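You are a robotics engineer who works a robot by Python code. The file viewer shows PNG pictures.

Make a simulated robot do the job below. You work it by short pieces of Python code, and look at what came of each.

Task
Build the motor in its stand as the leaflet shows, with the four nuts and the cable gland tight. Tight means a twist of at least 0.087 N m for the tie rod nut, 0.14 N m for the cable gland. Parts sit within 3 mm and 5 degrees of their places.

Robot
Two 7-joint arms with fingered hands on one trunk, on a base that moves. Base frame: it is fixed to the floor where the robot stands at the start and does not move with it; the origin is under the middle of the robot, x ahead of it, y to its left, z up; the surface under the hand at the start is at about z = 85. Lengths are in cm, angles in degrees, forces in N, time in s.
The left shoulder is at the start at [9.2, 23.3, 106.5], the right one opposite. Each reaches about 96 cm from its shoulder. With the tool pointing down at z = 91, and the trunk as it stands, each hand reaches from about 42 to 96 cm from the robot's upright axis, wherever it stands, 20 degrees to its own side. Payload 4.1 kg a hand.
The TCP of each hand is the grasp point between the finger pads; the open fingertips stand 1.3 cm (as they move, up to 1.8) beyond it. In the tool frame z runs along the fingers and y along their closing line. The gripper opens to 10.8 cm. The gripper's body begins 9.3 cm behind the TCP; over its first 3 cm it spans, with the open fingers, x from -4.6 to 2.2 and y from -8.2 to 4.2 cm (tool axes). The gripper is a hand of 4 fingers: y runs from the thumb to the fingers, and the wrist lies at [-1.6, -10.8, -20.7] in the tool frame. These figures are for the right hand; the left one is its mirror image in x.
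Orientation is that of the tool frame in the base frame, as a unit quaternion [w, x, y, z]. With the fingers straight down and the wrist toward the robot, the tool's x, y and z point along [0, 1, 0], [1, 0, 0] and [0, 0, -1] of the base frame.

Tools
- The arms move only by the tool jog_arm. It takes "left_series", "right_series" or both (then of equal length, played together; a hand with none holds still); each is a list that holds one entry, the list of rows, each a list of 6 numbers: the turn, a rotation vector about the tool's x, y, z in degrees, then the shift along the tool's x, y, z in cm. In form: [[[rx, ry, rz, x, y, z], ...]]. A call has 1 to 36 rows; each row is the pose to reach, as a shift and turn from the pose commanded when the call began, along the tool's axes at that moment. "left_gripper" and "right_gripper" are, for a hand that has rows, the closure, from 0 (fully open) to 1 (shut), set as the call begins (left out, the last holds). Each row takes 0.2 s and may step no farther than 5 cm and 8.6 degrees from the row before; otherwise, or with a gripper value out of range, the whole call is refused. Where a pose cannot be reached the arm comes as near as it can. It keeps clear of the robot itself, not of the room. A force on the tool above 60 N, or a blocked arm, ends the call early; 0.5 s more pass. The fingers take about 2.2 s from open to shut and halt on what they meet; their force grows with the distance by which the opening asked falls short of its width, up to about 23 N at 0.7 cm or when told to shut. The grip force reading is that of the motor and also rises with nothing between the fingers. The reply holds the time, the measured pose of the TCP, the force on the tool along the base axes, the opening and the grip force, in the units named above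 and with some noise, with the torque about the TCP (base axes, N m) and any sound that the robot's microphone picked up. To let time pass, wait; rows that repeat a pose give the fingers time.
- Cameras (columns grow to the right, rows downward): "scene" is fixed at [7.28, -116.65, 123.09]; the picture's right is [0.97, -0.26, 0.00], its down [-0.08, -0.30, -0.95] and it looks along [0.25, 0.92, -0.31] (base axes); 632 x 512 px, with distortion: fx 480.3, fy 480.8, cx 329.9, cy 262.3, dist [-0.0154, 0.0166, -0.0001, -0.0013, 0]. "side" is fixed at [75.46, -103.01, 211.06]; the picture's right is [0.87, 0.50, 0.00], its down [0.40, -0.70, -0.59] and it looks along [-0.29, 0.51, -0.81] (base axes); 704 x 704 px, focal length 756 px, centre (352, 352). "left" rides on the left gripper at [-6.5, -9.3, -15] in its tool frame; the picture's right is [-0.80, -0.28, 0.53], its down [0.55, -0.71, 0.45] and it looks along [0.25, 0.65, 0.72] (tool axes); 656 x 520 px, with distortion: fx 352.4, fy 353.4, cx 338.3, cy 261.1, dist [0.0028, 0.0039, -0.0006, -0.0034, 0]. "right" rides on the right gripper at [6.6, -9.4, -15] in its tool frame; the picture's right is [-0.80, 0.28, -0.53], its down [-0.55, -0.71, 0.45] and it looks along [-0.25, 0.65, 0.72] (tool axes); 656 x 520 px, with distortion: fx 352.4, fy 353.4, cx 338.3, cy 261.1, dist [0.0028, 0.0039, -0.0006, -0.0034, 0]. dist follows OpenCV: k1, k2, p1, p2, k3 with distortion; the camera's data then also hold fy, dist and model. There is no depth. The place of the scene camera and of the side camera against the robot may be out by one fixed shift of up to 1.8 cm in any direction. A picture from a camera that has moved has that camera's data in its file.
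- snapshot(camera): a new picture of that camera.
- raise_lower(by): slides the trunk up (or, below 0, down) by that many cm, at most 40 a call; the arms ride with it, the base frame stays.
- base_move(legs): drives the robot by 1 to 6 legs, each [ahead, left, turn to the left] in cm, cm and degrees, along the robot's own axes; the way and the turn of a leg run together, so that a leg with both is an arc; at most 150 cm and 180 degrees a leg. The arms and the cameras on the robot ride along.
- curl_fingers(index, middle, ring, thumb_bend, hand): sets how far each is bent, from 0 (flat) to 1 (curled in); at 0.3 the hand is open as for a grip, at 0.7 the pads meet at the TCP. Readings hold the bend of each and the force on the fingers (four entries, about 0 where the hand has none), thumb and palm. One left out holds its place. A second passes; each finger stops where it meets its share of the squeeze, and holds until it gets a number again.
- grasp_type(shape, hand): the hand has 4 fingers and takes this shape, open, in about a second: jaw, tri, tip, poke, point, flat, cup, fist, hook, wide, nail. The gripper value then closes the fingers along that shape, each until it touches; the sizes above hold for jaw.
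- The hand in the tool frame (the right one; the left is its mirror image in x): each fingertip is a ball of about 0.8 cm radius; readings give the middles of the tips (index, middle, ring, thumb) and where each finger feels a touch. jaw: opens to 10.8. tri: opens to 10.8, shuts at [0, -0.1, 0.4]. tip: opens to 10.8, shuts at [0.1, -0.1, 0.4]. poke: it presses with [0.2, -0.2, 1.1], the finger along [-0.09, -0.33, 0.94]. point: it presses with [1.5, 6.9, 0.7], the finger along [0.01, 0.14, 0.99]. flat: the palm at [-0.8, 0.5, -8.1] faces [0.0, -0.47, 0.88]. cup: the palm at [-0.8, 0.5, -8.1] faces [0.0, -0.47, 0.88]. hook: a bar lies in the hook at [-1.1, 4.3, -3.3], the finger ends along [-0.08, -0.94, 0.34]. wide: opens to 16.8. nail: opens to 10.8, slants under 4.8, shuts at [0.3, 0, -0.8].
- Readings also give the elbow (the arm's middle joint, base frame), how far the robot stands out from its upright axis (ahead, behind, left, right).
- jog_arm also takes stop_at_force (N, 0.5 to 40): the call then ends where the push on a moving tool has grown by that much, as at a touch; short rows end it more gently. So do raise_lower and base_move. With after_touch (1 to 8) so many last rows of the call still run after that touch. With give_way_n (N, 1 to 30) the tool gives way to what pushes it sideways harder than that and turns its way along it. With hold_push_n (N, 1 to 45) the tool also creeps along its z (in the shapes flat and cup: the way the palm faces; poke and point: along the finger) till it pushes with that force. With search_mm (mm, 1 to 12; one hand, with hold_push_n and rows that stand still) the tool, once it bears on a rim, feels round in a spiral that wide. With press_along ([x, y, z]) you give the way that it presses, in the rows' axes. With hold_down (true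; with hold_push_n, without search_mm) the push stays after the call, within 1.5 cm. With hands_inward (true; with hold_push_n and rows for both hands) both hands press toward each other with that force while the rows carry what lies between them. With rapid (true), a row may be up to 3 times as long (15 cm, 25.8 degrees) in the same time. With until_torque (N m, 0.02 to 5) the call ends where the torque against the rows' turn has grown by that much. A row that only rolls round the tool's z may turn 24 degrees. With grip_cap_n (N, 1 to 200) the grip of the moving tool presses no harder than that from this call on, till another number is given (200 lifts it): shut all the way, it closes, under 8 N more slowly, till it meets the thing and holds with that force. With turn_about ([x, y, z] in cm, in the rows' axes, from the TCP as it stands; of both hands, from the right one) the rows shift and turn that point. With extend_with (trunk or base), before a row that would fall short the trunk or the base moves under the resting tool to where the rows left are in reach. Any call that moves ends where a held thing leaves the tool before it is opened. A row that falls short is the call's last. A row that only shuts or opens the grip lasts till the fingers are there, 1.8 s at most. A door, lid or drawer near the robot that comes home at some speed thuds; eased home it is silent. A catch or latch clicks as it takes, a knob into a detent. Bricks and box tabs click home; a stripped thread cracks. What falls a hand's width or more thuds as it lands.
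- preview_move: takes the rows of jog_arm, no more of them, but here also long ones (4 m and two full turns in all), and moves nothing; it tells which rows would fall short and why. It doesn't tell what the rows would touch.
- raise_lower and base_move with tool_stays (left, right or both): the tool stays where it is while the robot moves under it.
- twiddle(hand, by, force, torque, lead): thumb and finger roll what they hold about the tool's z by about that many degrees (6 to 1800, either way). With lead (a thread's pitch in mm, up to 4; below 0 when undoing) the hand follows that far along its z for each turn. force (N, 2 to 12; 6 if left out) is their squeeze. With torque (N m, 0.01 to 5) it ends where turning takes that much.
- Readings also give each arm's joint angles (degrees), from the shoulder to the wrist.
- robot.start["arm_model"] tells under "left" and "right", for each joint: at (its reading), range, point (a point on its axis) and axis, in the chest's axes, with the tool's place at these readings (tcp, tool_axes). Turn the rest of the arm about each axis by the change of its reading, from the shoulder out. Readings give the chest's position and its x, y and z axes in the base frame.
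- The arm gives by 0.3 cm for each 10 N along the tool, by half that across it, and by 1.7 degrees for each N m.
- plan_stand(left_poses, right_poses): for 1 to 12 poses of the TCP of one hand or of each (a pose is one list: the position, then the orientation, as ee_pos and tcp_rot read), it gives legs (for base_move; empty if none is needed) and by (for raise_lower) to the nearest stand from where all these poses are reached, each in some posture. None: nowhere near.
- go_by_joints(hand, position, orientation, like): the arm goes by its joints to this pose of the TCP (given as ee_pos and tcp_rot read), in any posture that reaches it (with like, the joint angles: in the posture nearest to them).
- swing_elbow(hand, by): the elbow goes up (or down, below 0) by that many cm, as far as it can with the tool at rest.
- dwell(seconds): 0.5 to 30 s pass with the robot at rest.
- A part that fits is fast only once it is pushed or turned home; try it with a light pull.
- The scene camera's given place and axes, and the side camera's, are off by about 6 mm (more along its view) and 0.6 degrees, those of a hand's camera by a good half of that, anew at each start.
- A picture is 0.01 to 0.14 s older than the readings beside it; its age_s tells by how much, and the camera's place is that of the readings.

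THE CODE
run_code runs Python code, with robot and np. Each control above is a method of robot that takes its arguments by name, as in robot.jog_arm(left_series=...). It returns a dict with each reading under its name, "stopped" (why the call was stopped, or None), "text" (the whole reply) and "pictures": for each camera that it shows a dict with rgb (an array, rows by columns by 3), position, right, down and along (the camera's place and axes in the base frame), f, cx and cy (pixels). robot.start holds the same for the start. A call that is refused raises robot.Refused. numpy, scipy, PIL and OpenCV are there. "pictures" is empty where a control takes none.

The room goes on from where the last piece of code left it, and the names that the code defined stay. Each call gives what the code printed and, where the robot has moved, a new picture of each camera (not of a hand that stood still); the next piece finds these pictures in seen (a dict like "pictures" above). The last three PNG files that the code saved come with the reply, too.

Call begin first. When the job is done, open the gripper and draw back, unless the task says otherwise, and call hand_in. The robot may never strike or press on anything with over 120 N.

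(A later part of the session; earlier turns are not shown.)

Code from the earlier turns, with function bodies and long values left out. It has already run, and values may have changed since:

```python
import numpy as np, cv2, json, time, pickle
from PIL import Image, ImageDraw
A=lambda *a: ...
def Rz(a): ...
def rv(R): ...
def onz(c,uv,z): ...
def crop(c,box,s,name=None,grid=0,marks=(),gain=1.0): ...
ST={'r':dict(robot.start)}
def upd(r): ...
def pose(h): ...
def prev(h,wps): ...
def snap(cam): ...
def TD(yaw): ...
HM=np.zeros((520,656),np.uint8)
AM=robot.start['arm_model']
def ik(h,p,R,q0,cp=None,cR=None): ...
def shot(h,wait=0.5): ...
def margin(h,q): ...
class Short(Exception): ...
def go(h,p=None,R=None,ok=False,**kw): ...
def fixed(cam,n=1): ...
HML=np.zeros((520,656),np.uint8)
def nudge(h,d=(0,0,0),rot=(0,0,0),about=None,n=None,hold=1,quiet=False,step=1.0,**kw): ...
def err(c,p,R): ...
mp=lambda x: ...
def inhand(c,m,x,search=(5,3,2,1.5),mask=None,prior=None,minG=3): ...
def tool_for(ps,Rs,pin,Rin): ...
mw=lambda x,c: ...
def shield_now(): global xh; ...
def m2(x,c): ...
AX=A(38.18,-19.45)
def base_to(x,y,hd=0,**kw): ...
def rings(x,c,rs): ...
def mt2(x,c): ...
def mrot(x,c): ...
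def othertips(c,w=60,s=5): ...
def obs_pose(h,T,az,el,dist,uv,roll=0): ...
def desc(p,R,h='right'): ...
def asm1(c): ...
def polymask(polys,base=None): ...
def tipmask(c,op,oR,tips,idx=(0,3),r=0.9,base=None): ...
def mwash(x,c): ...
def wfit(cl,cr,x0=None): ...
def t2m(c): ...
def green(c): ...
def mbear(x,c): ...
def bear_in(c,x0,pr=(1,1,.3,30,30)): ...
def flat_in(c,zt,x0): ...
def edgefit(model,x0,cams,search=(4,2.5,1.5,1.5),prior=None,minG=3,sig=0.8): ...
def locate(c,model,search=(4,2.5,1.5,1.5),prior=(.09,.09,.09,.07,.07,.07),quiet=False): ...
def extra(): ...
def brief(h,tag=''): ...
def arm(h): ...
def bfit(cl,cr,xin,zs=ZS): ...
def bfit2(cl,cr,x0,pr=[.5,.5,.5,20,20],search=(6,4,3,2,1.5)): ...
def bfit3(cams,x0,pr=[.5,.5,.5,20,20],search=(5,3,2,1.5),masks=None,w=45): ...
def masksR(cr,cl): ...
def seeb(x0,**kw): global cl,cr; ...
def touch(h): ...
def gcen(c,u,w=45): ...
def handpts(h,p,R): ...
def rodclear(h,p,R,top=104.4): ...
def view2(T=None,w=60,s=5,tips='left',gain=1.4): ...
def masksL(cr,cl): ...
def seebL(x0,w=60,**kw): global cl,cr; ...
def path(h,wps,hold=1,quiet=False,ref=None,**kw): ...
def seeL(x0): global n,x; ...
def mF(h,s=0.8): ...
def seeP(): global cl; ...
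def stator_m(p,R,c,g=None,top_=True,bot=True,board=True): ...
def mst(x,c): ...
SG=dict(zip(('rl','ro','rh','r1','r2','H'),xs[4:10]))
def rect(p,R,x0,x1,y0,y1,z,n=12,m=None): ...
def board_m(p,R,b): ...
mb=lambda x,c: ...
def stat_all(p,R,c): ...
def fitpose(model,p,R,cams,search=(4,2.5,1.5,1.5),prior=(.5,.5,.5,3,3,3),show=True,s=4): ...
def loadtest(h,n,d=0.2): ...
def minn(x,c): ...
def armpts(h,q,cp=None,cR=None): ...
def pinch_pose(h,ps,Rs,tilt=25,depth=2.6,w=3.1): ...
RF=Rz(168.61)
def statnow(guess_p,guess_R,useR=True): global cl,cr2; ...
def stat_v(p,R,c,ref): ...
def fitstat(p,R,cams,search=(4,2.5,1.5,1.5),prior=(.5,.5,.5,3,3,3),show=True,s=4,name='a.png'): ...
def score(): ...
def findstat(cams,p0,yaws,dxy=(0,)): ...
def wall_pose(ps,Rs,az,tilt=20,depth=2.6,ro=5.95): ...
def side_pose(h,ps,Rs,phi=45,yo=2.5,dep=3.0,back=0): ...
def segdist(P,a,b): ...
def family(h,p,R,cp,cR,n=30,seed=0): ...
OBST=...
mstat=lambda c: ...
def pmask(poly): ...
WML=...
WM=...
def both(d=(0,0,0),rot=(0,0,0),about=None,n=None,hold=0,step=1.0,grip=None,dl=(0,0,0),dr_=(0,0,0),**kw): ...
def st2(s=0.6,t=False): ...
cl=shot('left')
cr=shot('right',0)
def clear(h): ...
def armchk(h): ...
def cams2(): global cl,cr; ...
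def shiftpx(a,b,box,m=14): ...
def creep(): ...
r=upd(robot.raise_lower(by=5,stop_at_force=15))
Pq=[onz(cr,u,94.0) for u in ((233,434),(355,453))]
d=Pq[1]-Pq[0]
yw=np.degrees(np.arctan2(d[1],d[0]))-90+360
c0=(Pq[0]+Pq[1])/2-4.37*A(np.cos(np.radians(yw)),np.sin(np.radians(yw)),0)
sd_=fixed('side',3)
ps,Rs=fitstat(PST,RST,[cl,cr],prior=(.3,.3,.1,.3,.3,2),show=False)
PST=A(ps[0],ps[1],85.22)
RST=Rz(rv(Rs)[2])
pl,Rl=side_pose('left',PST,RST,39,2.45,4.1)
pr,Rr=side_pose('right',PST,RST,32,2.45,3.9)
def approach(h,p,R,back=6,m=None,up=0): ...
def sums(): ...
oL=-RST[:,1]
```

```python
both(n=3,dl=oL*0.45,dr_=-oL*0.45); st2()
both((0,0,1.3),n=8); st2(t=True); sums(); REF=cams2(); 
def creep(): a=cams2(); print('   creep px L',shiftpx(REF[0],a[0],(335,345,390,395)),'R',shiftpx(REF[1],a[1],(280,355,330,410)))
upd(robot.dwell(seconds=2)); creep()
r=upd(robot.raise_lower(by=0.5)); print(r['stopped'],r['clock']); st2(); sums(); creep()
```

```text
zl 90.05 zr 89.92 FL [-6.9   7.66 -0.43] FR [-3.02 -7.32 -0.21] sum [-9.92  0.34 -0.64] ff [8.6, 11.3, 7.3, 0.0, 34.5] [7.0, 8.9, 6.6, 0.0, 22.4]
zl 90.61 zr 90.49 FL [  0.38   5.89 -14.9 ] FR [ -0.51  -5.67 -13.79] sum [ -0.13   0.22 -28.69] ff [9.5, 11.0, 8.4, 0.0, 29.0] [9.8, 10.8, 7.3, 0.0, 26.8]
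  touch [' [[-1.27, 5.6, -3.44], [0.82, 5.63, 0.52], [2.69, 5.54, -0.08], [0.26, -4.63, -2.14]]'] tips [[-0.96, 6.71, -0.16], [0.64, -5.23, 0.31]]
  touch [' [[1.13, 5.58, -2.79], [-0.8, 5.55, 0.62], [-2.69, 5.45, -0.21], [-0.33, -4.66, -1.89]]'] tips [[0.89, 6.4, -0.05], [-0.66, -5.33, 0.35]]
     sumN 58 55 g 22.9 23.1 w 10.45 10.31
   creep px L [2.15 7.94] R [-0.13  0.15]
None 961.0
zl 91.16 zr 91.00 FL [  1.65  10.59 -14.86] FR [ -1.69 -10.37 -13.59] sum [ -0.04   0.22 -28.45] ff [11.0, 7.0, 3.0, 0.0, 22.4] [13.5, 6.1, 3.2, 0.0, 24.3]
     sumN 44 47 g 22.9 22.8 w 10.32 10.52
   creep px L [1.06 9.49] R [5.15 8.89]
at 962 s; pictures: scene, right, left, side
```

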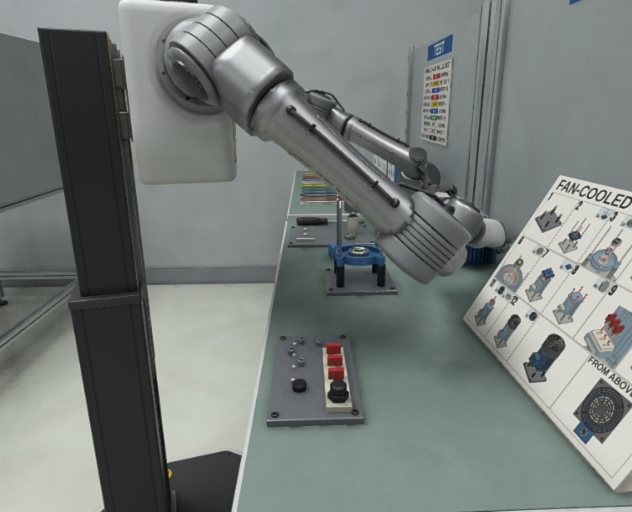

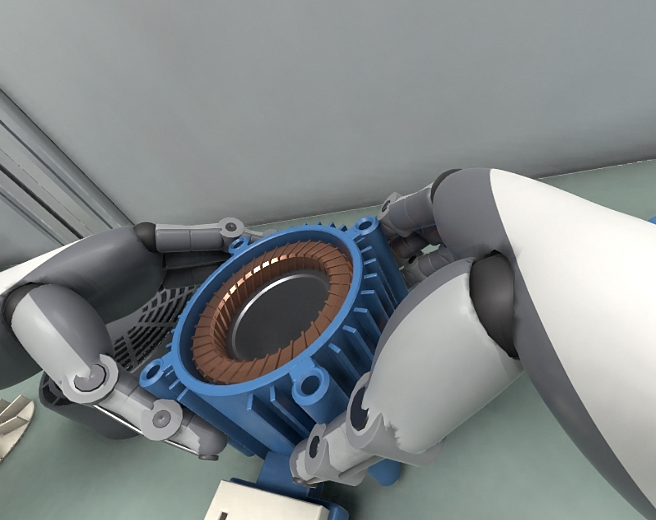

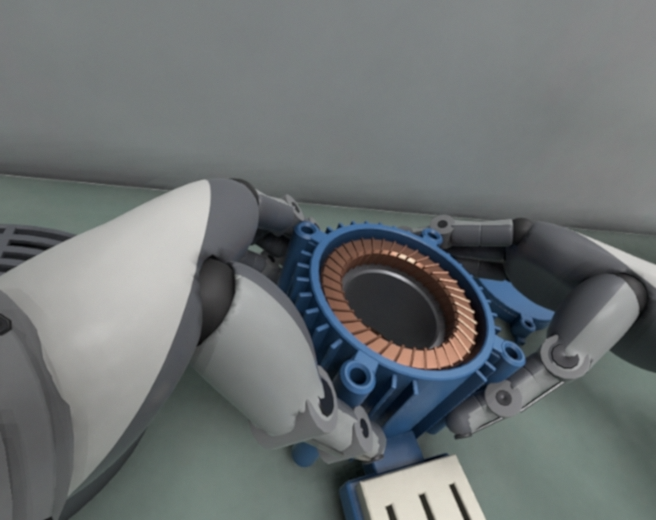

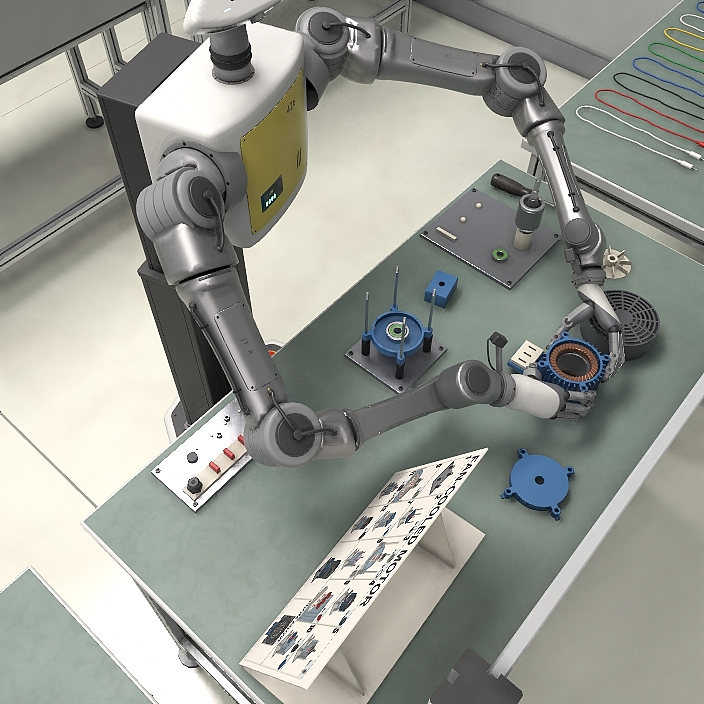

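```python
both((-7,-3,0),step=0.6); st2(); sums(); armchk('right'); armchk('left')
both((-3.5,-8,0),step=0.6); st2(); sums(); armchk('right'); armchk('left')
for k in range(8):
    both((0,0,-0.3),n=2); fl,fr=st2(0.5)
    if (fl+fr)[2]>-6: break
both(n=3,grip=0.2); st2(0.5)
cams2(); ps,Rs=findstat([cl,cr],A(60.2,-21.3,85.22),(168,171),(-.3,.3))
```

```text
zl 91.50 zr 91.27 FL [ 6.37 13.04 -7.49] FR [  0.21 -11.27  -9.16] sum [  6.58   1.77 -16.65] ff [12.5, 8.0, 3.3, 0.1, 19.3] [14.3, 6.5, 3.7, 0.1, 23.1]
     sumN 43 48 g 22.4 23.2 w 10.15 10.63
   right q [ 31.  41. -64. 101. -13. -30. 138.] elbow [ 31. -60. 104.] wrist [ 49. -32. 101.] {'rotor': 51.0, 'rods': 11.2, 'leaf': 14.9}
   left q [  76.   46. -101.   94.  146.    5.    5.] elbow [ 38.  27. 126.] wrist [ 56.   8. 104.] {'rotor': 9.4, 'rods': 25.7, 'leaf': 50.0}
zl 91.66 zr 91.27 FL [ 5.42 15.86 -8.18] FR [ -2.26 -10.51  -7.8 ] sum [  3.16   5.35 -15.98] ff [13.2, 7.9, 3.1, 0.0, 20.0] [12.1, 6.1, 3.9, 0.0, 22.4]
     sumN 44 44 g 23.1 23.5 w 10.16 10.63
   right q [ 23.  51. -60. 108. -16. -25. 139.] elbow [ 25. -67. 106.] wrist [ 46. -40. 101.] {'rotor': 58.7, 'rods': 15.8, 'leaf': 11.3}
   left q [  86.   36. -113.   99.  151.   20.   10.] elbow [ 42.  19. 130.] wrist [ 52.   0. 104.] {'rotor': 16.2, 'rods': 17.5, 'leaf': 42.0}
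zl 91.53 zr 91.22 FL [ 5.16 16.62 -3.91] FR [  0.29 -11.99  -3.89] sum [ 5.45  4.63 -7.8 ] ff [13.3, 7.6, 3.1, 0.1, 20.4] [13.3, 6.7, 4.4, 0.1, 21.5]
zl 91.47 zr 91.07 FL [ 6.68 16.21  2.86] FR [  0.46 -11.54   0.83] sum [7.14 4.67 3.69] ff [13.6, 7.8, 2.9, 0.1, 19.2] [13.5, 6.7, 4.3, 0.0, 20.8]
zl 91.13 zr 91.07 FL [ 0.08  0.04 -0.02] FR [ 0.03 -0.09 -0.06] sum [ 0.11 -0.05 -0.08] ff [0.0, 0.0, 0.0, 0.1, 0.0] [0.0, 0.0, 0.0, 0.0, 0.0]
  fit [ 0.08  0.03 -0.01  0.15 -0.53 -0.08] used 384/792 med 0.41px in 0.61
  found [ 60.83 -21.25  85.16] [ -0.98  -0.43 170.03]
at 976 s; pictures: scene, right, left, side
```

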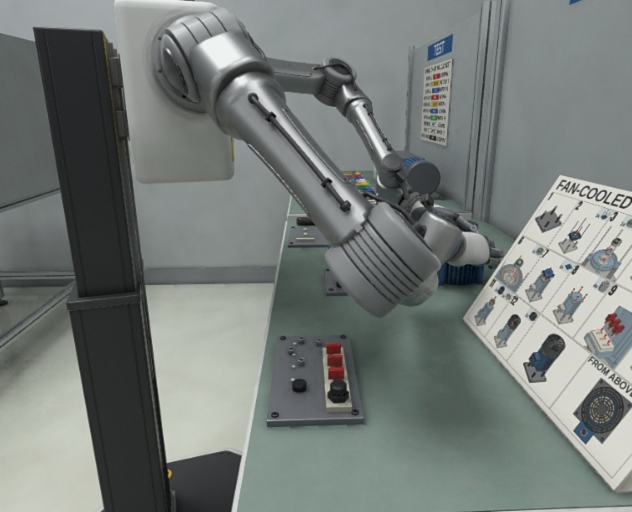

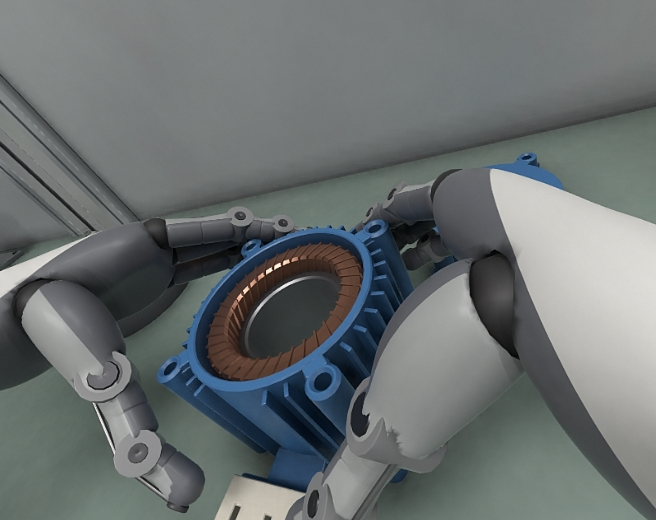

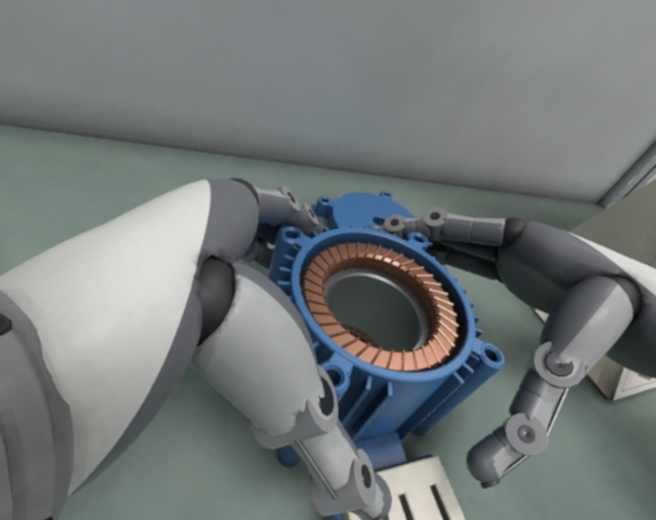

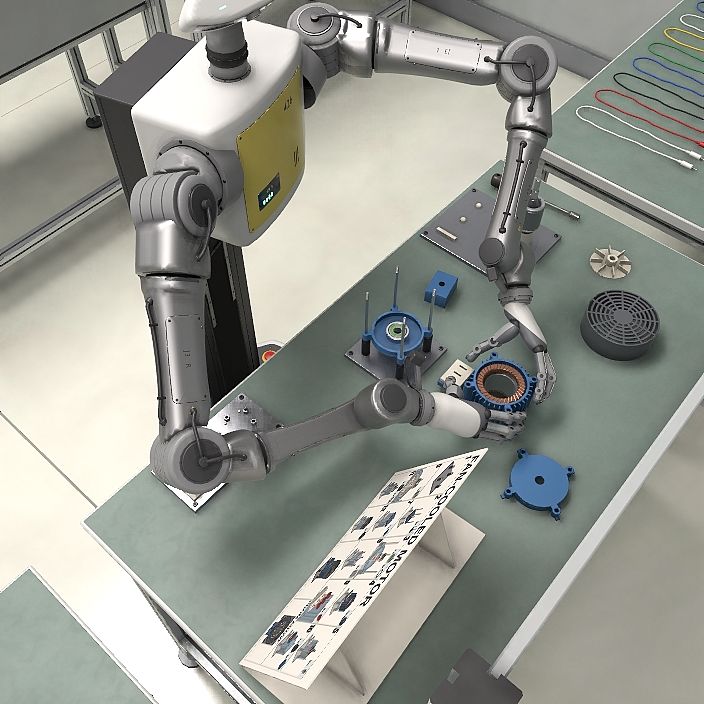

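```python
PST=A(ps[0],ps[1],85.22); RST=Rz(rv(Rs)[2])
pl,Rl=side_pose('left',PST,RST,39,2.45,4.0); pr,Rr=side_pose('right',PST,RST,32,2.45,3.9)
for h,c,p,R in (('left',cl,pl,Rl),('right',cr,pr,Rr)):
    dp,dr=err(locate(c,mstat,quiet=True),p,R); print(dp,dr); nudge(h,dp,dr,quiet=True,stop_at_force=4)
both(n=3,grip=1.0,grip_cap_n=200); both(n=3); st2(); sums()
both((0,0,1.1),n=6); st2()
both((0.2,6.8,0),(0,0,-1.2),step=0.6); st2(); sums(); armchk('left')
for k in range(8):
    both((0,0,-0.3),n=2); fl,fr=st2(0.5)
    if (fl+fr)[2]>-6: break
both(n=3,grip=0.2); st2(0.5)
cams2(); ps,Rs=findstat([cl,cr],A(61,-14.5,85.22),(167,170),(-.3,.3))
PST=A(ps[0],ps[1],85.22); RST=Rz(rv(Rs)[2])
def wall_pose(ps,Rs,az,tilt=20,depth=2.6,ro=5.65):
    o=Rs@A(np.cos(np.radians(az)),np.sin(np.radians(az)),0); up=Rs[:,2]; t=np.radians(tilt)
    y=-o*np.cos(t)+up*np.sin(t); z=-up*np.cos(t)-o*np.sin(t); R=np.array([np.cross(y,z),y,z]).T
    a,b=2.05,ro+0.5; mid=ps+up*(SG['H']-depth-(b-a)/2*np.tan(t))+o*(a+b)/2
    return mid-R@A(0,0,0.35),R
PF=A(*AX,92.6)
for tl in (22,26,30):
  for h,az in (('left',-90),('right',90)):
    p,R=wall_pose(PF,RF,az,tl,2.4); Q=handpts(h,p,R); o=RF@A(0,-1 if h=='left' else 1,0); print(tl,h,'rods',rodclear(h,p,R),'inner',((Q-PF)@o).min().round(2))
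```

```text
[ 0.6   0.33 -1.19] [-0.05 -0.2  -0.36]
[ 0.55 -0.02 -1.06] [-0.28  0.   -0.3 ]
zl 90.02 zr 89.88 FL [-2.12  4.06  0.04] FR [ 0.96 -4.07  0.15] sum [-1.16 -0.01  0.19] ff [10.3, 7.8, 4.8, 0.0, 24.2] [16.0, 6.6, 5.0, 0.0, 25.2]
     sumN 47 53 g 23.2 23.0 w 10.44 10.32
zl 90.62 zr 90.47 FL [  0.55   3.79 -14.42] FR [ -0.41  -4.04 -13.44] sum [  0.14  -0.25 -27.86] ff [7.5, 7.9, 5.2, 0.0, 20.9] [11.9, 6.9, 5.6, 0.0, 22.8]
zl 91.10 zr 90.78 FL [ 0.    5.08 -8.82] FR [ -0.57  -8.88 -13.28] sum [ -0.57  -3.8  -22.1 ] ff [6.0, 8.4, 5.7, 0.0, 20.0] [14.6, 7.1, 3.1, 0.0, 23.8]
     sumN 40 49 g 22.5 23.0 w 10.06 10.4
   left q [  78.   46. -106.   99.  139.   11.   12.] elbow [ 38.  26. 127.] wrist [ 53.   7. 103.] {'rotor': 9.9, 'rods': 23.5, 'leaf': 48.9}
zl 91.03 zr 90.53 FL [-3.    5.92 -3.08] FR [  0.16 -10.04 -10.39] sum [ -2.84  -4.12 -13.47] ff [5.1, 9.1, 6.6, 0.1, 24.1] [16.9, 7.2, 3.0, 0.0, 23.5]
zl 90.90 zr 90.37 FL [-3.31  4.75  1.63] FR [  0.48 -11.3   -8.18] sum [-2.83 -6.55 -6.55] ff [4.3, 9.0, 6.6, 0.0, 23.6] [18.0, 6.4, 3.6, 0.0, 23.7]
zl 90.84 zr 90.20 FL [-3.05  4.07  8.28] FR [  1.06 -11.29  -4.08] sum [-1.99 -7.22  4.2 ] ff [3.7, 9.2, 7.0, 0.0, 22.9] [18.6, 6.1, 3.7, 0.0, 23.0]
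zl 90.19 zr 90.28 FL [ 0.28  0.06 -0.43] FR [-0.28  0.71 -0.06] sum [ 0.    0.77 -0.49] ff [0.0, 0.0, 0.1, 0.0, 0.0] [0.0, 0.0, 0.0, 0.1, 0.0]
  fit [ 0.05 -0.02 -0.   -0.12 -0.27 -0.21] used 430/792 med 0.46px in 0.59
  found [ 60.99 -14.96  85.24] [ -0.66   0.18 167.55]
22 left rods [0.09 2.21 5.77 5.84] inner 0.43
22 right rods [5.84 5.77 2.21 0.09] inner 0.43
26 left rods [0.09 2.18 5.91 6.01] inner 0.61
26 right rods [6.01 5.91 2.18 0.09] inner 0.61
30 left rods [0.07 2.14 6.06 6.12] inner 0.79
30 right rods [6.12 6.06 2.14 0.07] inner 0.79
at 996 s; pictures: scene, right, left, side
```

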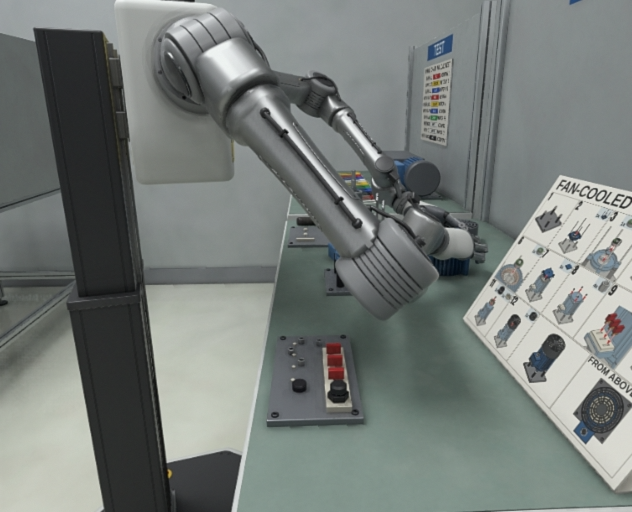

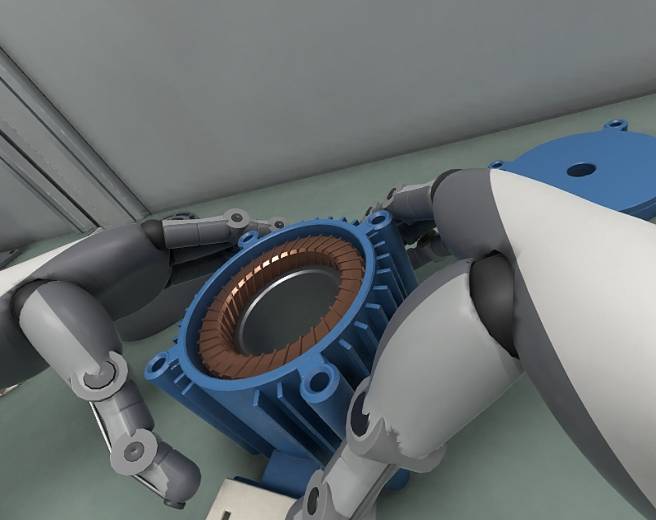

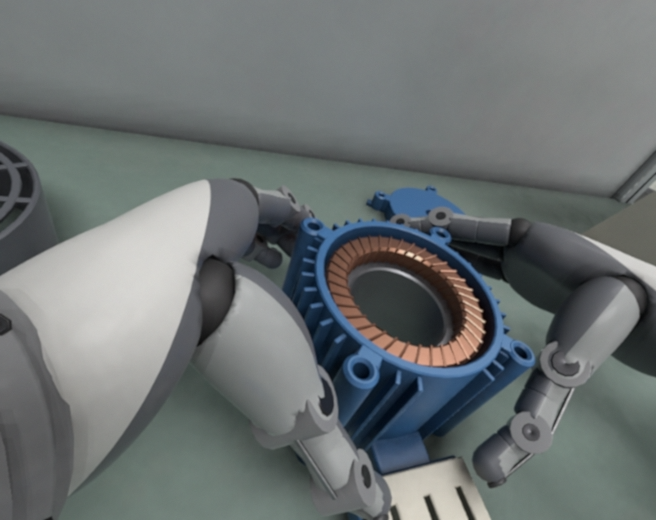

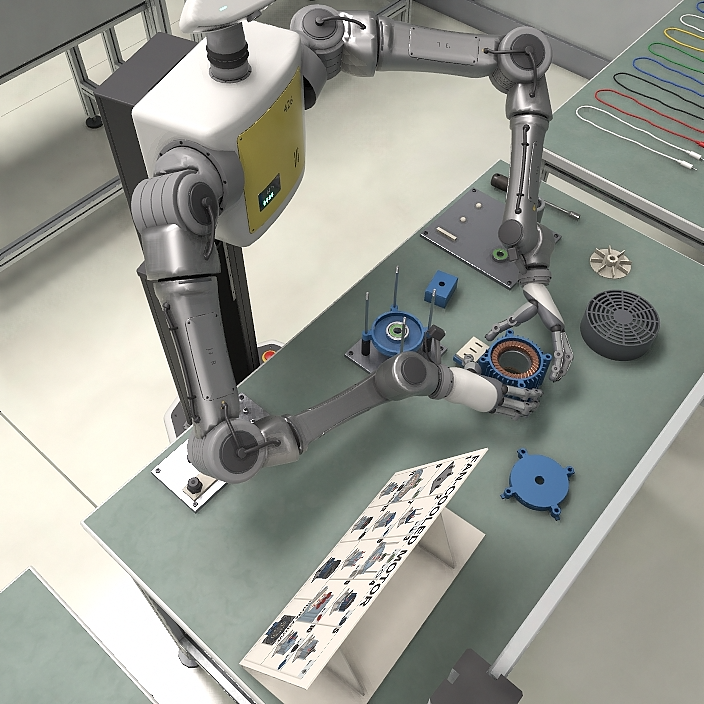

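```python
for h in ('left','right'):
    p,R=pose(h); nudge(h,-R[:,2]*5+A(0,0,1),step=1.5,quiet=True,stop_at_force=5)
both((2,0,22),step=3); armchk('left'); armchk('right')
for h in ('left','right'): upd(robot.grasp_type(shape='tri',hand=h))
both(n=2,grip=0.66)
WT=26; pl,Rl=wall_pose(PST,RST,-85,WT,2.4); pr,Rr=wall_pose(PST,RST,85,WT,2.4)
for b,zt in (((-9,-11,-10),124),((-7,-12,-8),124),((-7,-12,-8),130)):
  cp=A(b[0],b[1],zt); cR=Rz(b[2]); print(b,zt)
  for nm,ps_ in (('pick',PST),('high0',PST+A(0,0,20.5)),('high',A(*AX,105.7)),('seat',A(*AX,92.5))):
    for h,az in (('left',-85),('right',85)):
        p,R=wall_pose(ps_,RST,az,WT,2.4); q,e=ik(h,p,R,[75,40,-80,80,120,-40,-50],cp,cR); ap=armpts(h,q,cp,cR)
        print('  ',nm,h,np.round(q),round(e,1),'m',round(margin(h,q)),'el',ap[3].round(),{k:float(round(min(min(segdist(P,ap[i],ap[j]) for i,j in ((1,3),(3,5),(5,6))) for P in v),1)) for k,v in OBST.items()})
```

```text
left q [ 106.   60. -110.  108.  145.   -4.   26.] elbow [ 33.  29. 146.] wrist [ 56.  11. 128.] {'rotor': 26.7, 'rods': 34.8, 'leaf': 56.0}
   right q [ 53.  65. -64. 131.  16. -47. 139.] elbow [ 35. -69. 123.] wrist [ 47. -37. 126.] {'rotor': 58.2, 'rods': 23.1, 'leaf': 23.1}
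(-9, -11, -10) 124
   pick left [ 60.  45. -60.  69. 136. -56. -78.] 0 m 28 el [ 38.  25. 114.] {'rotor': 6.7, 'rods': 28.7, 'leaf': 49.0}
   pick right [ 66.  35. -69.  77. 126. -34. -60.] 0 m 38 el [ 27. -54. 115.] {'rotor': 54.6, 'rods': 17.6, 'leaf': 10.3}
   high0 left [ 75.  56. -60.  80. 140. -59. -61.] 0 m 24 el [ 38.  28. 126.] {'rotor': 21.0, 'rods': 34.1, 'leaf': 51.0}
   high0 right [ 83.  45. -69.  87. 129. -37. -42.] 0 m 35 el [ 27. -57. 128.] {'rotor': 57.5, 'rods': 25.4, 'leaf': 19.3}
   high left [ 85.  73. -79. 134. 122. -20. -29.] 0 m 10 el [ 33.  35. 133.] {'rotor': 26.1, 'rods': 23.4, 'leaf': 52.0}
   high right [ 94.  75. -92. 138. 111.  -9. -17.] 0 m 6 el [ 13. -68. 137.] {'rotor': 62.9, 'rods': 23.4, 'leaf': 34.2}
   seat left [ 75.  66. -89. 130. 113. -10. -37.] 0 m 14 el [ 35.  33. 127.] {'rotor': 17.0, 'rods': 15.3, 'leaf': 48.1}
   seat right [  93.   64. -114.  133.  110.    9.  -31.] 0 m 11 el [ 19. -64. 134.] {'rotor': 60.5, 'rods': 15.4, 'leaf': 27.7}
(-7, -12, -8) 124
   pick left [ 60.  46. -61.  73. 136. -54. -77.] 0 m 28 el [ 38.  26. 114.] {'rotor': 6.4, 'rods': 28.7, 'leaf': 49.0}
   pick right [ 65.  40. -72.  85. 124. -28. -55.] 0 m 40 el [ 29. -57. 115.] {'rotor': 54.6, 'rods': 17.6, 'leaf': 10.3}
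   high0 left [ 75.  56. -60.  84. 140. -57. -60.] 0 m 24 el [ 39.  29. 126.] {'rotor': 21.0, 'rods': 34.1, 'leaf': 51.0}
   high0 right [ 83.  50. -72.  95. 127. -32. -37.] 0 m 37 el [ 29. -59. 129.] {'rotor': 57.5, 'rods': 25.4, 'leaf': 19.3}
   high left [ 86.  72. -80. 136. 121. -18. -27.] 0 m 8 el [ 33.  35. 134.] {'rotor': 26.2, 'rods': 23.4, 'leaf': 52.0}
   high right [ 110.   75. -109.  141.  135.   -1.  -37.] 0 m 3 el [ 16. -66. 143.] {'rotor': 62.9, 'rods': 23.4, 'leaf': 34.1}
   seat left [ 78.  65. -94. 133. 109.  -7. -34.] 0 m 11 el [ 36.  33. 128.] {'rotor': 17.2, 'rods': 15.3, 'leaf': 48.1}
   seat right [ 100.   63. -123.  138.  118.   17.  -37.] 0 m 6 el [ 23. -63. 137.] {'rotor': 60.5, 'rods': 15.3, 'leaf': 27.7}
(-7, -12, -8) 130
   pick left [ 56.  41. -60.  66. 135. -56. -83.] 0 m 29 el [ 38.  24. 117.] {'rotor': 8.3, 'rods': 28.7, 'leaf': 49.0}
   pick right [ 60.  35. -69.  78. 124. -31. -63.] 0 m 40 el [ 29. -55. 117.] {'rotor': 54.6, 'rods': 17.6, 'leaf': 10.2}
   high0 left [ 71.  54. -61.  83. 139. -55. -64.] 0 m 25 el [ 39.  28. 129.] {'rotor': 22.6, 'rods': 34.1, 'leaf': 51.0}
   high0 right [ 79.  48. -73.  94. 125. -29. -41.] 0 m 39 el [ 29. -59. 131.] {'rotor': 57.5, 'rods': 25.4, 'leaf': 19.3}
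   high left [ 83.  69. -87. 136. 114. -13. -30.] 0 m 8 el [ 34.  34. 137.] {'rotor': 26.9, 'rods': 23.4, 'leaf': 52.0}
   high right [ 106.   70. -117.  141.  123.    8.  -33.] 0 m 3 el [ 19. -65. 147.] {'rotor': 62.9, 'rods': 23.4, 'leaf': 34.1}
   seat left [ 71.  61. -94. 128. 109.  -6. -41.] 0 m 16 el [ 36.  32. 129.] {'rotor': 17.5, 'rods': 15.3, 'leaf': 48.1}
   seat right [  90.   59. -121.  133.  117.   18.  -42.] 0 m 11 el [ 25. -63. 138.] {'rotor': 60.5, 'rods': 15.4, 'leaf': 27.7}
at 1008 s; pictures: scene, right, left, side
```

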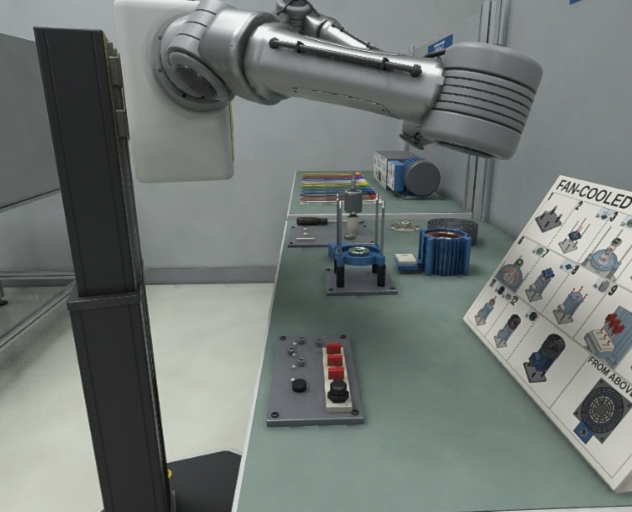

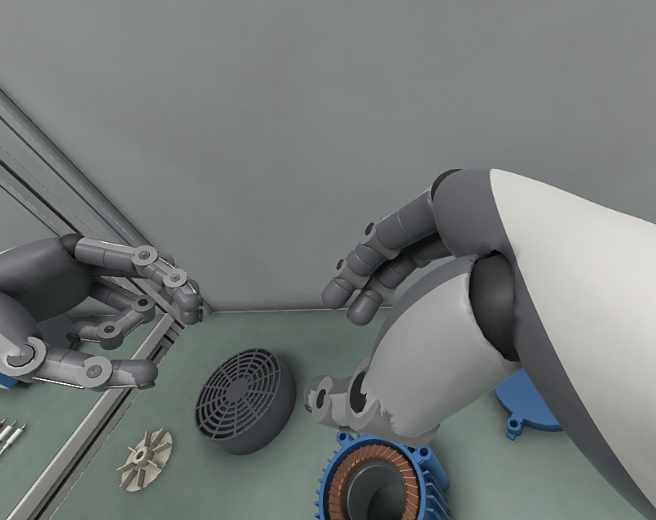

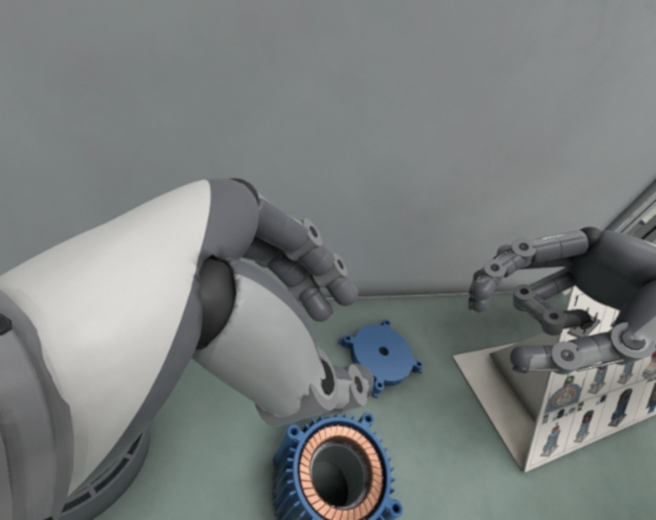

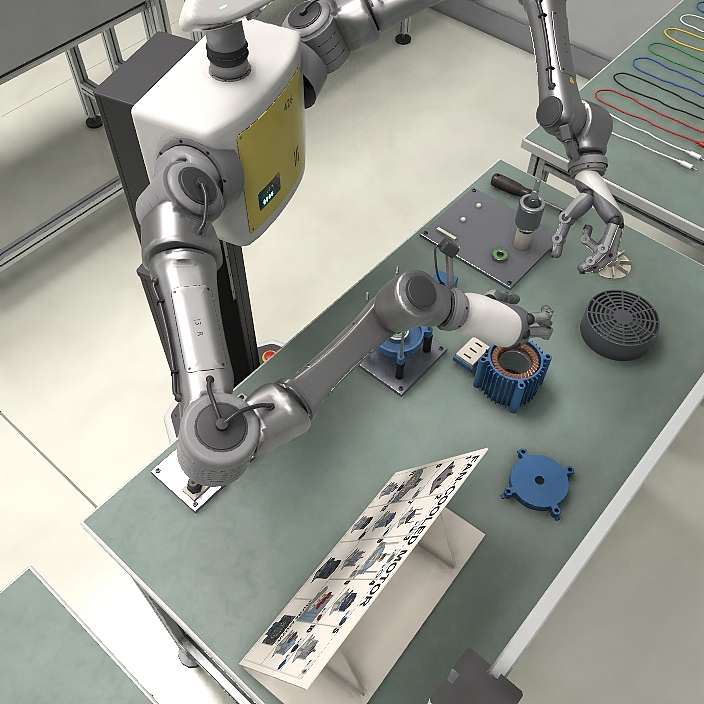

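```python
import inspect, glob
cs=snap('scene'); cd=snap('side')
Image.fromarray(cd['rgb']).save('a.png'); crop(cs,(200,100,632,450),2,'b.png')
print(ST['r']['text'])
print(pl,Rl,pr,Rr)
```

```text
taken
[ 61.54 -10.74  90.86] [[ 0.99 -0.12 -0.06]
 [-0.13 -0.89 -0.43]
 [ 0.    0.44 -0.9 ]] [ 59.71 -19.01  90.86] [[-0.95  0.27  0.13]
 [ 0.3   0.86  0.42]
 [-0.    0.44 -0.9 ]]
at 1008 s; pictures: a.png, b.png
```

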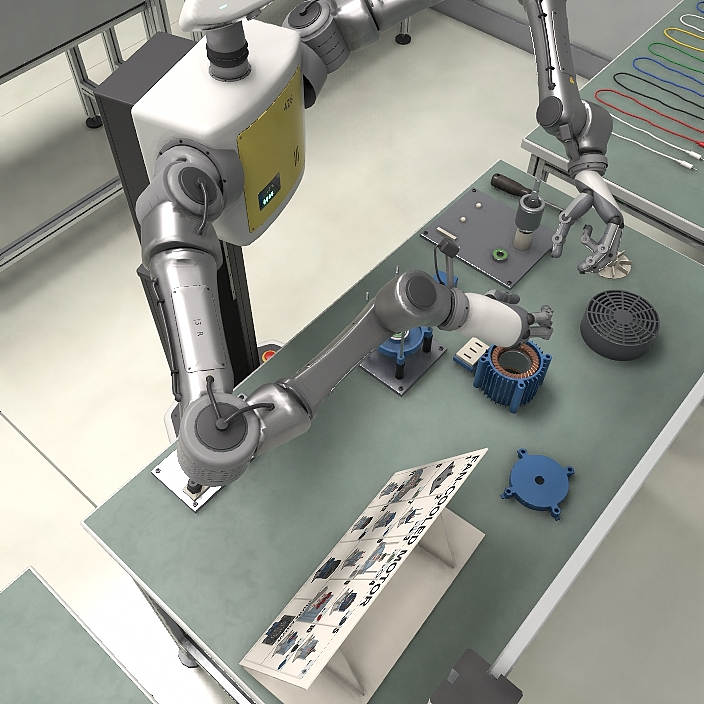

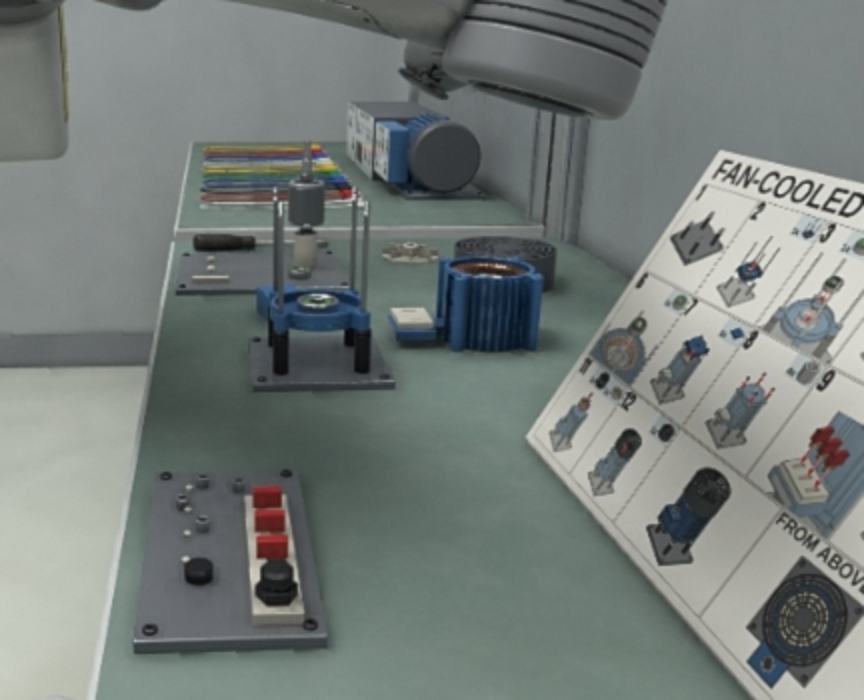

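```python
print({k:v for k,v in ST['r'].items() if 'stand' in k or 'trunk' in k or 'chest' in k or 'robot' in k})
print(robot.start['text'][:1500])
for uv in [(83,522),(500,160),(195,670)]: print(uv,onz(cd,uv,85.1))
print('leg foot',onz(cd,(188,658),0))
print({k:np.array(v)[[0,-1]] for k,v in OBST.items()})
print(AM['left']['range'],AM['right']['range'])
crop(cd,(60,150,360,700),2,'a.png',gain=1.8)
```

```text
{'trunk travel left (down, up)': [-79.6, 14.4], 'robot x, y, heading': [-1.13, -18.04, 4.9], 'stands out': [73.4, 28.9, 51.9, 60.3], 'chest position': [-0.96, -18.15, 129.08], 'chest axes': [[0.9962, 0.0867, -0.0043], [-0.0867, 0.9962, 0.0003], [0.0043, 0.0, 1.0]]}
clock: 0.0
left_ee_pos: [67.46, -0.37, 110.43]
left_tcp_rot: [-0.001, 0.707, 0.707, 0.001]
left_wrist_force: [-0.6, 0.2, -0.5]
left_torque: [-0.01, 0.01, -0.02]
left_gripper_width: 10.77
left_grip_force: 0.1
left_shape: jaw
left_bend: [0.3, 0.3, 0.3, 0.3]
left_finger forces: [0.0, 0.0, 0.1, 0.0, 0.1, 0.0]
left_fingertips: [[-0.9, 6.17, 0.4], [1.01, 6.16, 0.36], [2.78, 6.2, -0.01], [0.67, -6.1, 0.18]]
left_joint angles: [92.2, 29.8, -44.9, 95.1, 59.3, -110.4, 70.5]
left_elbow: [46.95, 28.33, 111.57]
right_ee_pos: [44.2, -51.06, 114.69]
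right_tcp_rot: [-0.001, 0.708, 0.707, 0.0]
right_wrist_force: [-0.7, -0.3, -0.2]
right_torque: [0.0, -0.01, 0.0]
right_gripper_width: 10.77
right_grip_force: 0.1
right_shape: jaw
right_bend: [0.3, 0.3, 0.3, 0.3]
right_finger forces: [0.0, 0.0, 0.0, 0.0, 0.1, 0.0]
right_fingertips: [[0.85, 6.11, 0.38], [-0.94, 6.24, 0.41], [-2.79, 6.19, -0.02], [-0.67, -6.16, 0.2]]
right_joint angles: [8.6, 96.9, 41.5, 115.5, 99.6, -99.2, 32.2]
right_elbow: [10.53, -61.44, 111.33]
trunk travel left (down, up): [-55.0, 39.0]
robot x, y, heading: [0.32, 0.05, 0.0]
stands out: [75.6, 28.9, 35.1, 69.0]
chest position: [0.47, -0.25, 104.35]
chest axes: [[1.0, 0.0, -0.0035], [0.0, 1.0, 0.002], [0.0035, -0.002, 1.0]]
(83, 522) [  6.86 -79.19  85.1 ]
(500, 160) [32.23 47.86 85.1 ]
(195, 670) [ 39.08 -89.37  85.1 ]
leg foot [ 11.05 -78.63   0.  ]
{'rotor': array([[ 49. ,  21.2, 104.7],
       [ 49. ,  21.2, 104.7]]), 'rods': array([[ 43.35, -16.02, 104.3 ],
       [ 41.61, -24.62, 104.3 ]]), 'leaf': array([[ 50.9, -44.2,  85. ],
       [ 61. , -88. , 112. ]])}
[[-66.0, 170.0], [-23.0, 147.0], [-147.0, 147.0], [2.0, 144.0], [-164.0, 164.0], [-115.0, 115.0], [-172.0, 172.0]] [[-66.0, 170.0], [-23.0, 147.0], [-147.0, 147.0], [2.0, 144.0], [-164.0, 164.0], [-115.0, 115.0], [-172.0, 172.0]]
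at 1008 s; pictures: a.png
```

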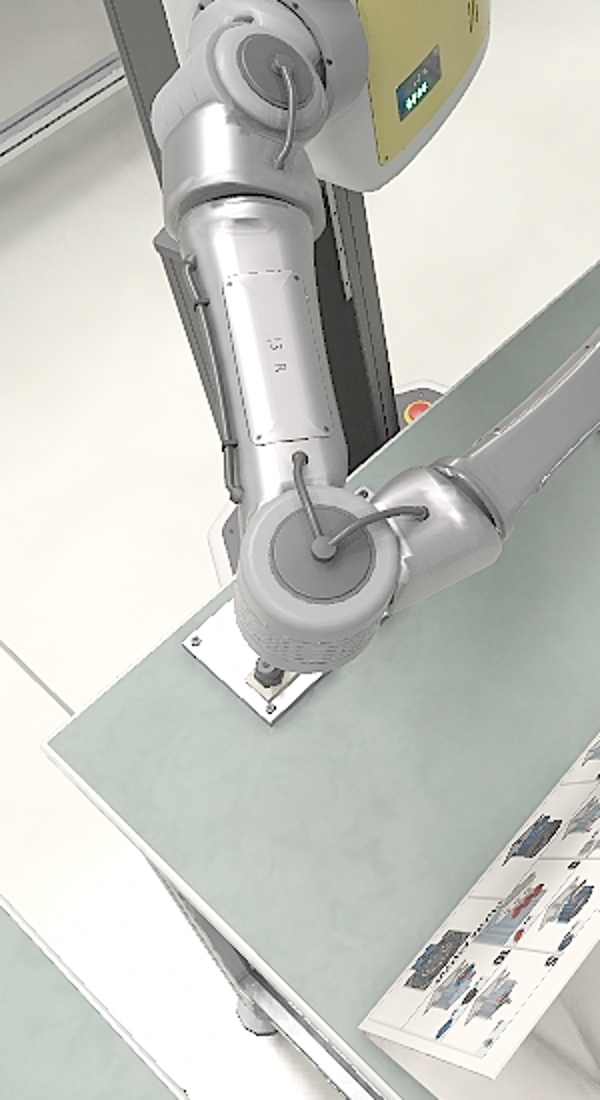

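```python
def lug_pose(h,ps,Rs,phi=30,dep=2.6,rb=6.75,back=0):
    az=-45 if h=='left' else 135
    o=Rs@A(np.cos(np.radians(az)),np.sin(np.radians(az)),0); up=Rs[:,2]; f=np.radians(phi)
    y=np.cross(o,up)*(1 if h=='left' else -1); z=-o*np.cos(f)-up*np.sin(f); R=np.array([np.cross(y,z),y,z]).T
    return ps+up*(SG['H']-dep)+o*(rb+back)-z*0.35,R
for h in ('left','right'): print(lug_pose(h,PST,RST))
RF=Rz(168.61); PF=A(AX[0],AX[1],92.5)
PS2=A(59,-6.5,85.22)
def armclear(ap): return {k:float(round(min(min(segdist(P,ap[i],ap[j]) for i,j in ((1,3),(3,5),(5,6))) for P in v),1)) for k,v in OBST.items()}
def chain(h,poses,q0,b,cz):
    out=[]; q=A(q0); cR=Rz(b[2])
    for (p,R),z in zip(poses,cz):
        cp=A(b[0],b[1],z); q,e=ik(h,p,R,q,cp,cR); ap=armpts(h,q,cp,cR)
        print('   ',h[0],np.round(q),'e%.2f'%e,'elb',ap[3].round(),'wr',ap[5].round(),armclear(ap))
for b in [(-6,-34,18),(-4,-28,10),(-6,-40,26)]:
    print(b)
    for h in ('left','right'):
        ps=[lug_pose(h,PST,RST,30 if h=='left' else 62),lug_pose(h,PS2,RF),lug_pose(h,PS2+A(0,0,21),RF),lug_pose(h,PF+A(0,0,13.5),RF),lug_pose(h,PF,RF)]
        chain(h,ps,ST['r'][h+'_joint angles'],b,[120,120,141,141,128])
```

```text
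(array([57.19, -9.01, 91.52]), array([[-0.27,  0.84,  0.47],
       [ 0.42,  0.54, -0.73],
       [-0.87, -0.  , -0.5 ]]))
(array([ 64.78, -20.9 ,  91.52]), array([[-0.27,  0.84, -0.47],
       [ 0.42,  0.54,  0.73],
       [ 0.87, -0.  , -0.5 ]]))
(-6, -34, 18)
    l [  99.   41. -127.  108.  161.   45.   30.] e0.00 elb [ 26.  13. 130.] wr [ 38.   1. 100.] {'rotor': 22.4, 'rods': 16.1, 'leaf': 46.3}
    l [  96.   51. -129.  110.  151.   40.   34.] e0.00 elb [ 21.  18. 130.] wr [ 36.   9. 100.] {'rotor': 17.2, 'rods': 23.4, 'leaf': 54.5}
    l [  96.   51. -129.  110.  151.   40.   34.] e0.00 elb [ 21.  18. 151.] wr [ 36.   9. 121.] {'rotor': 21.6, 'rods': 27.2, 'leaf': 59.7}
    l [ 101.   26. -144.  141.  159.   92.   37.] e2.79 elb [ 30.   5. 149.] wr [ 17.  -4. 119.] {'rotor': 40.0, 'rods': 20.2, 'leaf': 57.2}
    l [ 100.   26. -144.  141.  159.   92.   36.] e2.47 elb [ 30.   5. 136.] wr [ 17.  -4. 106.] {'rotor': 36.5, 'rods': 15.9, 'leaf': 52.1}
    r [  84.   54. -106.   98.   55.  -15.   86.] e0.00 elb [ 47. -63. 124.] wr [ 62. -36. 109.] {'rotor': 55.5, 'rods': 23.0, 'leaf': 8.4}
    r [  82.   43. -114.   84.   69.   20.   92.] e0.00 elb [ 48. -57. 120.] wr [ 64. -34. 100.] {'rotor': 53.0, 'rods': 23.8, 'leaf': 6.3}
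    r [  82.   43. -114.   84.   69.   20.   92.] e0.00 elb [ 48. -57. 141.] wr [ 64. -34. 121.] {'rotor': 54.6, 'rods': 28.0, 'leaf': 16.0}
    r [ 27.  61. -57. 130.  43. -20.  82.] e0.00 elb [ 32. -79. 124.] wr [ 43. -47. 121.] {'rotor': 64.9, 'rods': 22.9, 'leaf': 23.1}
    r [ 27.  61. -57. 129.  43. -19.  82.] e0.00 elb [ 32. -79. 111.] wr [ 43. -47. 108.] {'rotor': 63.3, 'rods': 17.5, 'leaf': 16.4}
(-4, -28, 10)
    l [ 107.   33. -144.  119.  161.   64.   47.] e3.43 elb [ 35.   8. 133.] wr [ 38.   2. 100.] {'rotor': 21.2, 'rods': 17.2, 'leaf': 47.1}
    l [ 104.   47. -144.  122.  155.   60.   41.] e0.00 elb [ 31.  17. 133.] wr [ 36.   9. 100.] {'rotor': 17.2, 'rods': 23.4, 'leaf': 54.5}
    l [ 104.   47. -144.  122.  155.   60.   41.] e0.00 elb [ 31.  17. 154.] wr [ 36.   9. 121.] {'rotor': 21.6, 'rods': 27.2, 'leaf': 59.7}
    l [  93.   15. -144.  141.  161.  112.   42.] e6.62 elb [ 39.   0. 142.] wr [ 18.  -4. 115.] {'rotor': 39.0, 'rods': 17.2, 'leaf': 54.7}
    l [  92.   15. -144.  141.  161.  112.   41.] e6.17 elb [ 39.   1. 128.] wr [ 18.  -4. 102.] {'rotor': 31.7, 'rods': 15.2, 'leaf': 50.0}
    r [  89.   50. -111.   99.   57.  -10.   84.] e0.00 elb [ 45. -61. 126.] wr [ 62. -36. 109.] {'rotor': 55.5, 'rods': 23.0, 'leaf': 9.0}
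    r [  87.   38. -121.   85.   70.   26.   93.] e0.00 elb [ 47. -54. 122.] wr [ 64. -34. 100.] {'rotor': 53.0, 'rods': 23.3, 'leaf': 7.3}
    r [  87.   38. -121.   85.   70.   26.   93.] e0.00 elb [ 47. -54. 143.] wr [ 64. -34. 121.] {'rotor': 54.6, 'rods': 28.0, 'leaf': 16.2}
    r [  82.   65. -115.  131.  120.   19.   25.] e0.00 elb [ 40. -71. 146.] wr [ 43. -47. 121.] {'rotor': 64.9, 'rods': 22.9, 'leaf': 23.1}
    r [  81.   64. -115.  131.  119.   19.   25.] e0.00 elb [ 41. -71. 132.] wr [ 43. -47. 108.] {'rotor': 63.3, 'rods': 17.5, 'leaf': 16.4}
(-6, -40, 26)
    l [  94.   40. -119.   99.  156.   32.   28.] e0.00 elb [ 19.  11. 127.] wr [ 38.   1. 100.] {'rotor': 23.2, 'rods': 16.0, 'leaf': 46.3}
    l [  90.   50. -117.   99.  145.   25.   32.] e0.00 elb [ 14.  16. 126.] wr [ 36.   9. 100.] {'rotor': 17.2, 'rods': 23.4, 'leaf': 54.5}
    l [  90.   50. -117.   99.  145.   25.   32.] e0.00 elb [ 14.  16. 147.] wr [ 36.   9. 121.] {'rotor': 21.6, 'rods': 27.2, 'leaf': 59.7}
    l [  90.   53. -124.  140.  155.   61.   12.] e0.00 elb [ 12.  17. 148.] wr [ 15.  -4. 121.] {'rotor': 42.0, 'rods': 22.9, 'leaf': 59.4}
    l [  90.   53. -124.  140.  155.   61.   12.] e0.00 elb [ 12.  17. 134.] wr [ 15.  -4. 108.] {'rotor': 39.5, 'rods': 17.5, 'leaf': 53.9}
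    r [ 78.  58. -98. 100.  50. -21.  91.] e0.00 elb [ 50. -65. 122.] wr [ 62. -36. 109.] {'rotor': 55.5, 'rods': 23.0, 'leaf': 7.4}
    r [ 70.  49. -95.  86.  59.   8.  94.] e0.00 elb [ 50. -61. 115.] wr [ 64. -34. 100.] {'rotor': 53.0, 'rods': 24.4, 'leaf': 4.1}
    r [ 70.  49. -95.  86.  59.   8.  94.] e0.00 elb [ 50. -61. 136.] wr [ 64. -34. 121.] {'rotor': 54.6, 'rods': 28.0, 'leaf': 15.2}
    r [ 21.  59. -53. 130.  28. -23.  95.] e0.00 elb [ 36. -80. 122.] wr [ 43. -47. 121.] {'rotor': 64.9, 'rods': 22.9, 'leaf': 23.1}
    r [ 21.  59. -53. 129.  28. -22.  95.] e0.00 elb [ 36. -80. 109.] wr [ 43. -47. 108.] {'rotor': 63.3, 'rods': 17.5, 'leaf': 16.4}
at 1008 s; pictures: none, as the robot has not moved
```

```python
brief('left'); brief('right'); armchk('left'); armchk('right')
base_to(-10,-20,5)
p,R=pose('right'); print(prev('right',[(p+A(-2,-20,6),R)]))
p,R=pose('left'); print(prev('left',[(A(PST[0],PST[1],106),TD(-12.45))]))
brief('left'); brief('right')
```

```text
[l] t=1008 p=[ 63.68  -8.2  116.44] yaw=-11.0 tilt=51.2 F=[-1.5 -0.2  1. ] T=[ 0.01 -0.04 -0.01] w=3.57 g=0.1 ff=[0.0, 0.1, 0.1, 0.0, 0.0, 0.1]  
[r] t=1008 p=[ 61.36 -21.13 115.98] yaw=-11.2 tilt=57.9 F=[ 1.1  0.2 -0.2] T=[-0.01 -0.01 -0.01] w=3.67 g=0.1 ff=[0.1, 0.1, 0.0, 0.1, 0.0, 0.1]  
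   left q [ 106.   60. -110.  108.  145.   -4.   26.] elbow [ 33.  29. 146.] wrist [ 56.  11. 128.] {'rotor': 26.7, 'rods': 34.9, 'leaf': 56.1}
   right q [ 53.  65. -64. 131.  16. -47. 139.] elbow [ 35. -69. 123.] wrist [ 47. -37. 126.] {'rotor': 58.2, 'rods': 23.1, 'leaf': 23.1}
base [-10.7, -19.87, 5.2] None 
every row is in reach
right fingertips at the last pose, as now bent (base frame): [[53.1, -42.7, 122.4], [52.9, -43.6, 120.9], [48.4, -49.2, 122.8], [47.8, -42.3, 121.5]]
left hand would fall short: row 3 (row 3: joint 3, 5 at its end (1 is at the shoulder); short by 2.9 cm and 13.0 degrees; another posture of the arm reaches the last pose; with extend_with the robot looks for a place from which the rows are in reach)
left fingertips at the last pose, as now bent (base frame): [[63.4, -16.3, 105.6], [63.8, -14.4, 105.7], [60.9, -12.1, 112.1], [58.5, -14.1, 105.8]]
[l] t=1010 p=[ 54.77 -10.11 116.35] yaw=-10.8 tilt=51.2 F=[-0.4  0.2  0.2] T=[-0.03  0.    0.  ] w=3.52 g=0.3 ff=[0.0, 0.0, 0.0, 0.0, 0.0, 0.0]  
[r] t=1010 p=[ 52.46 -22.88 115.83] yaw=-11.1 tilt=57.7 F=[-0.4  0.1 -0.9] T=[ 0.   -0.01  0.02] w=3.68 g=0.0 ff=[0.0, 0.1, 0.1, 0.0, 0.0, 0.0]
at 1010 s; pictures: scene, right, left, side
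```

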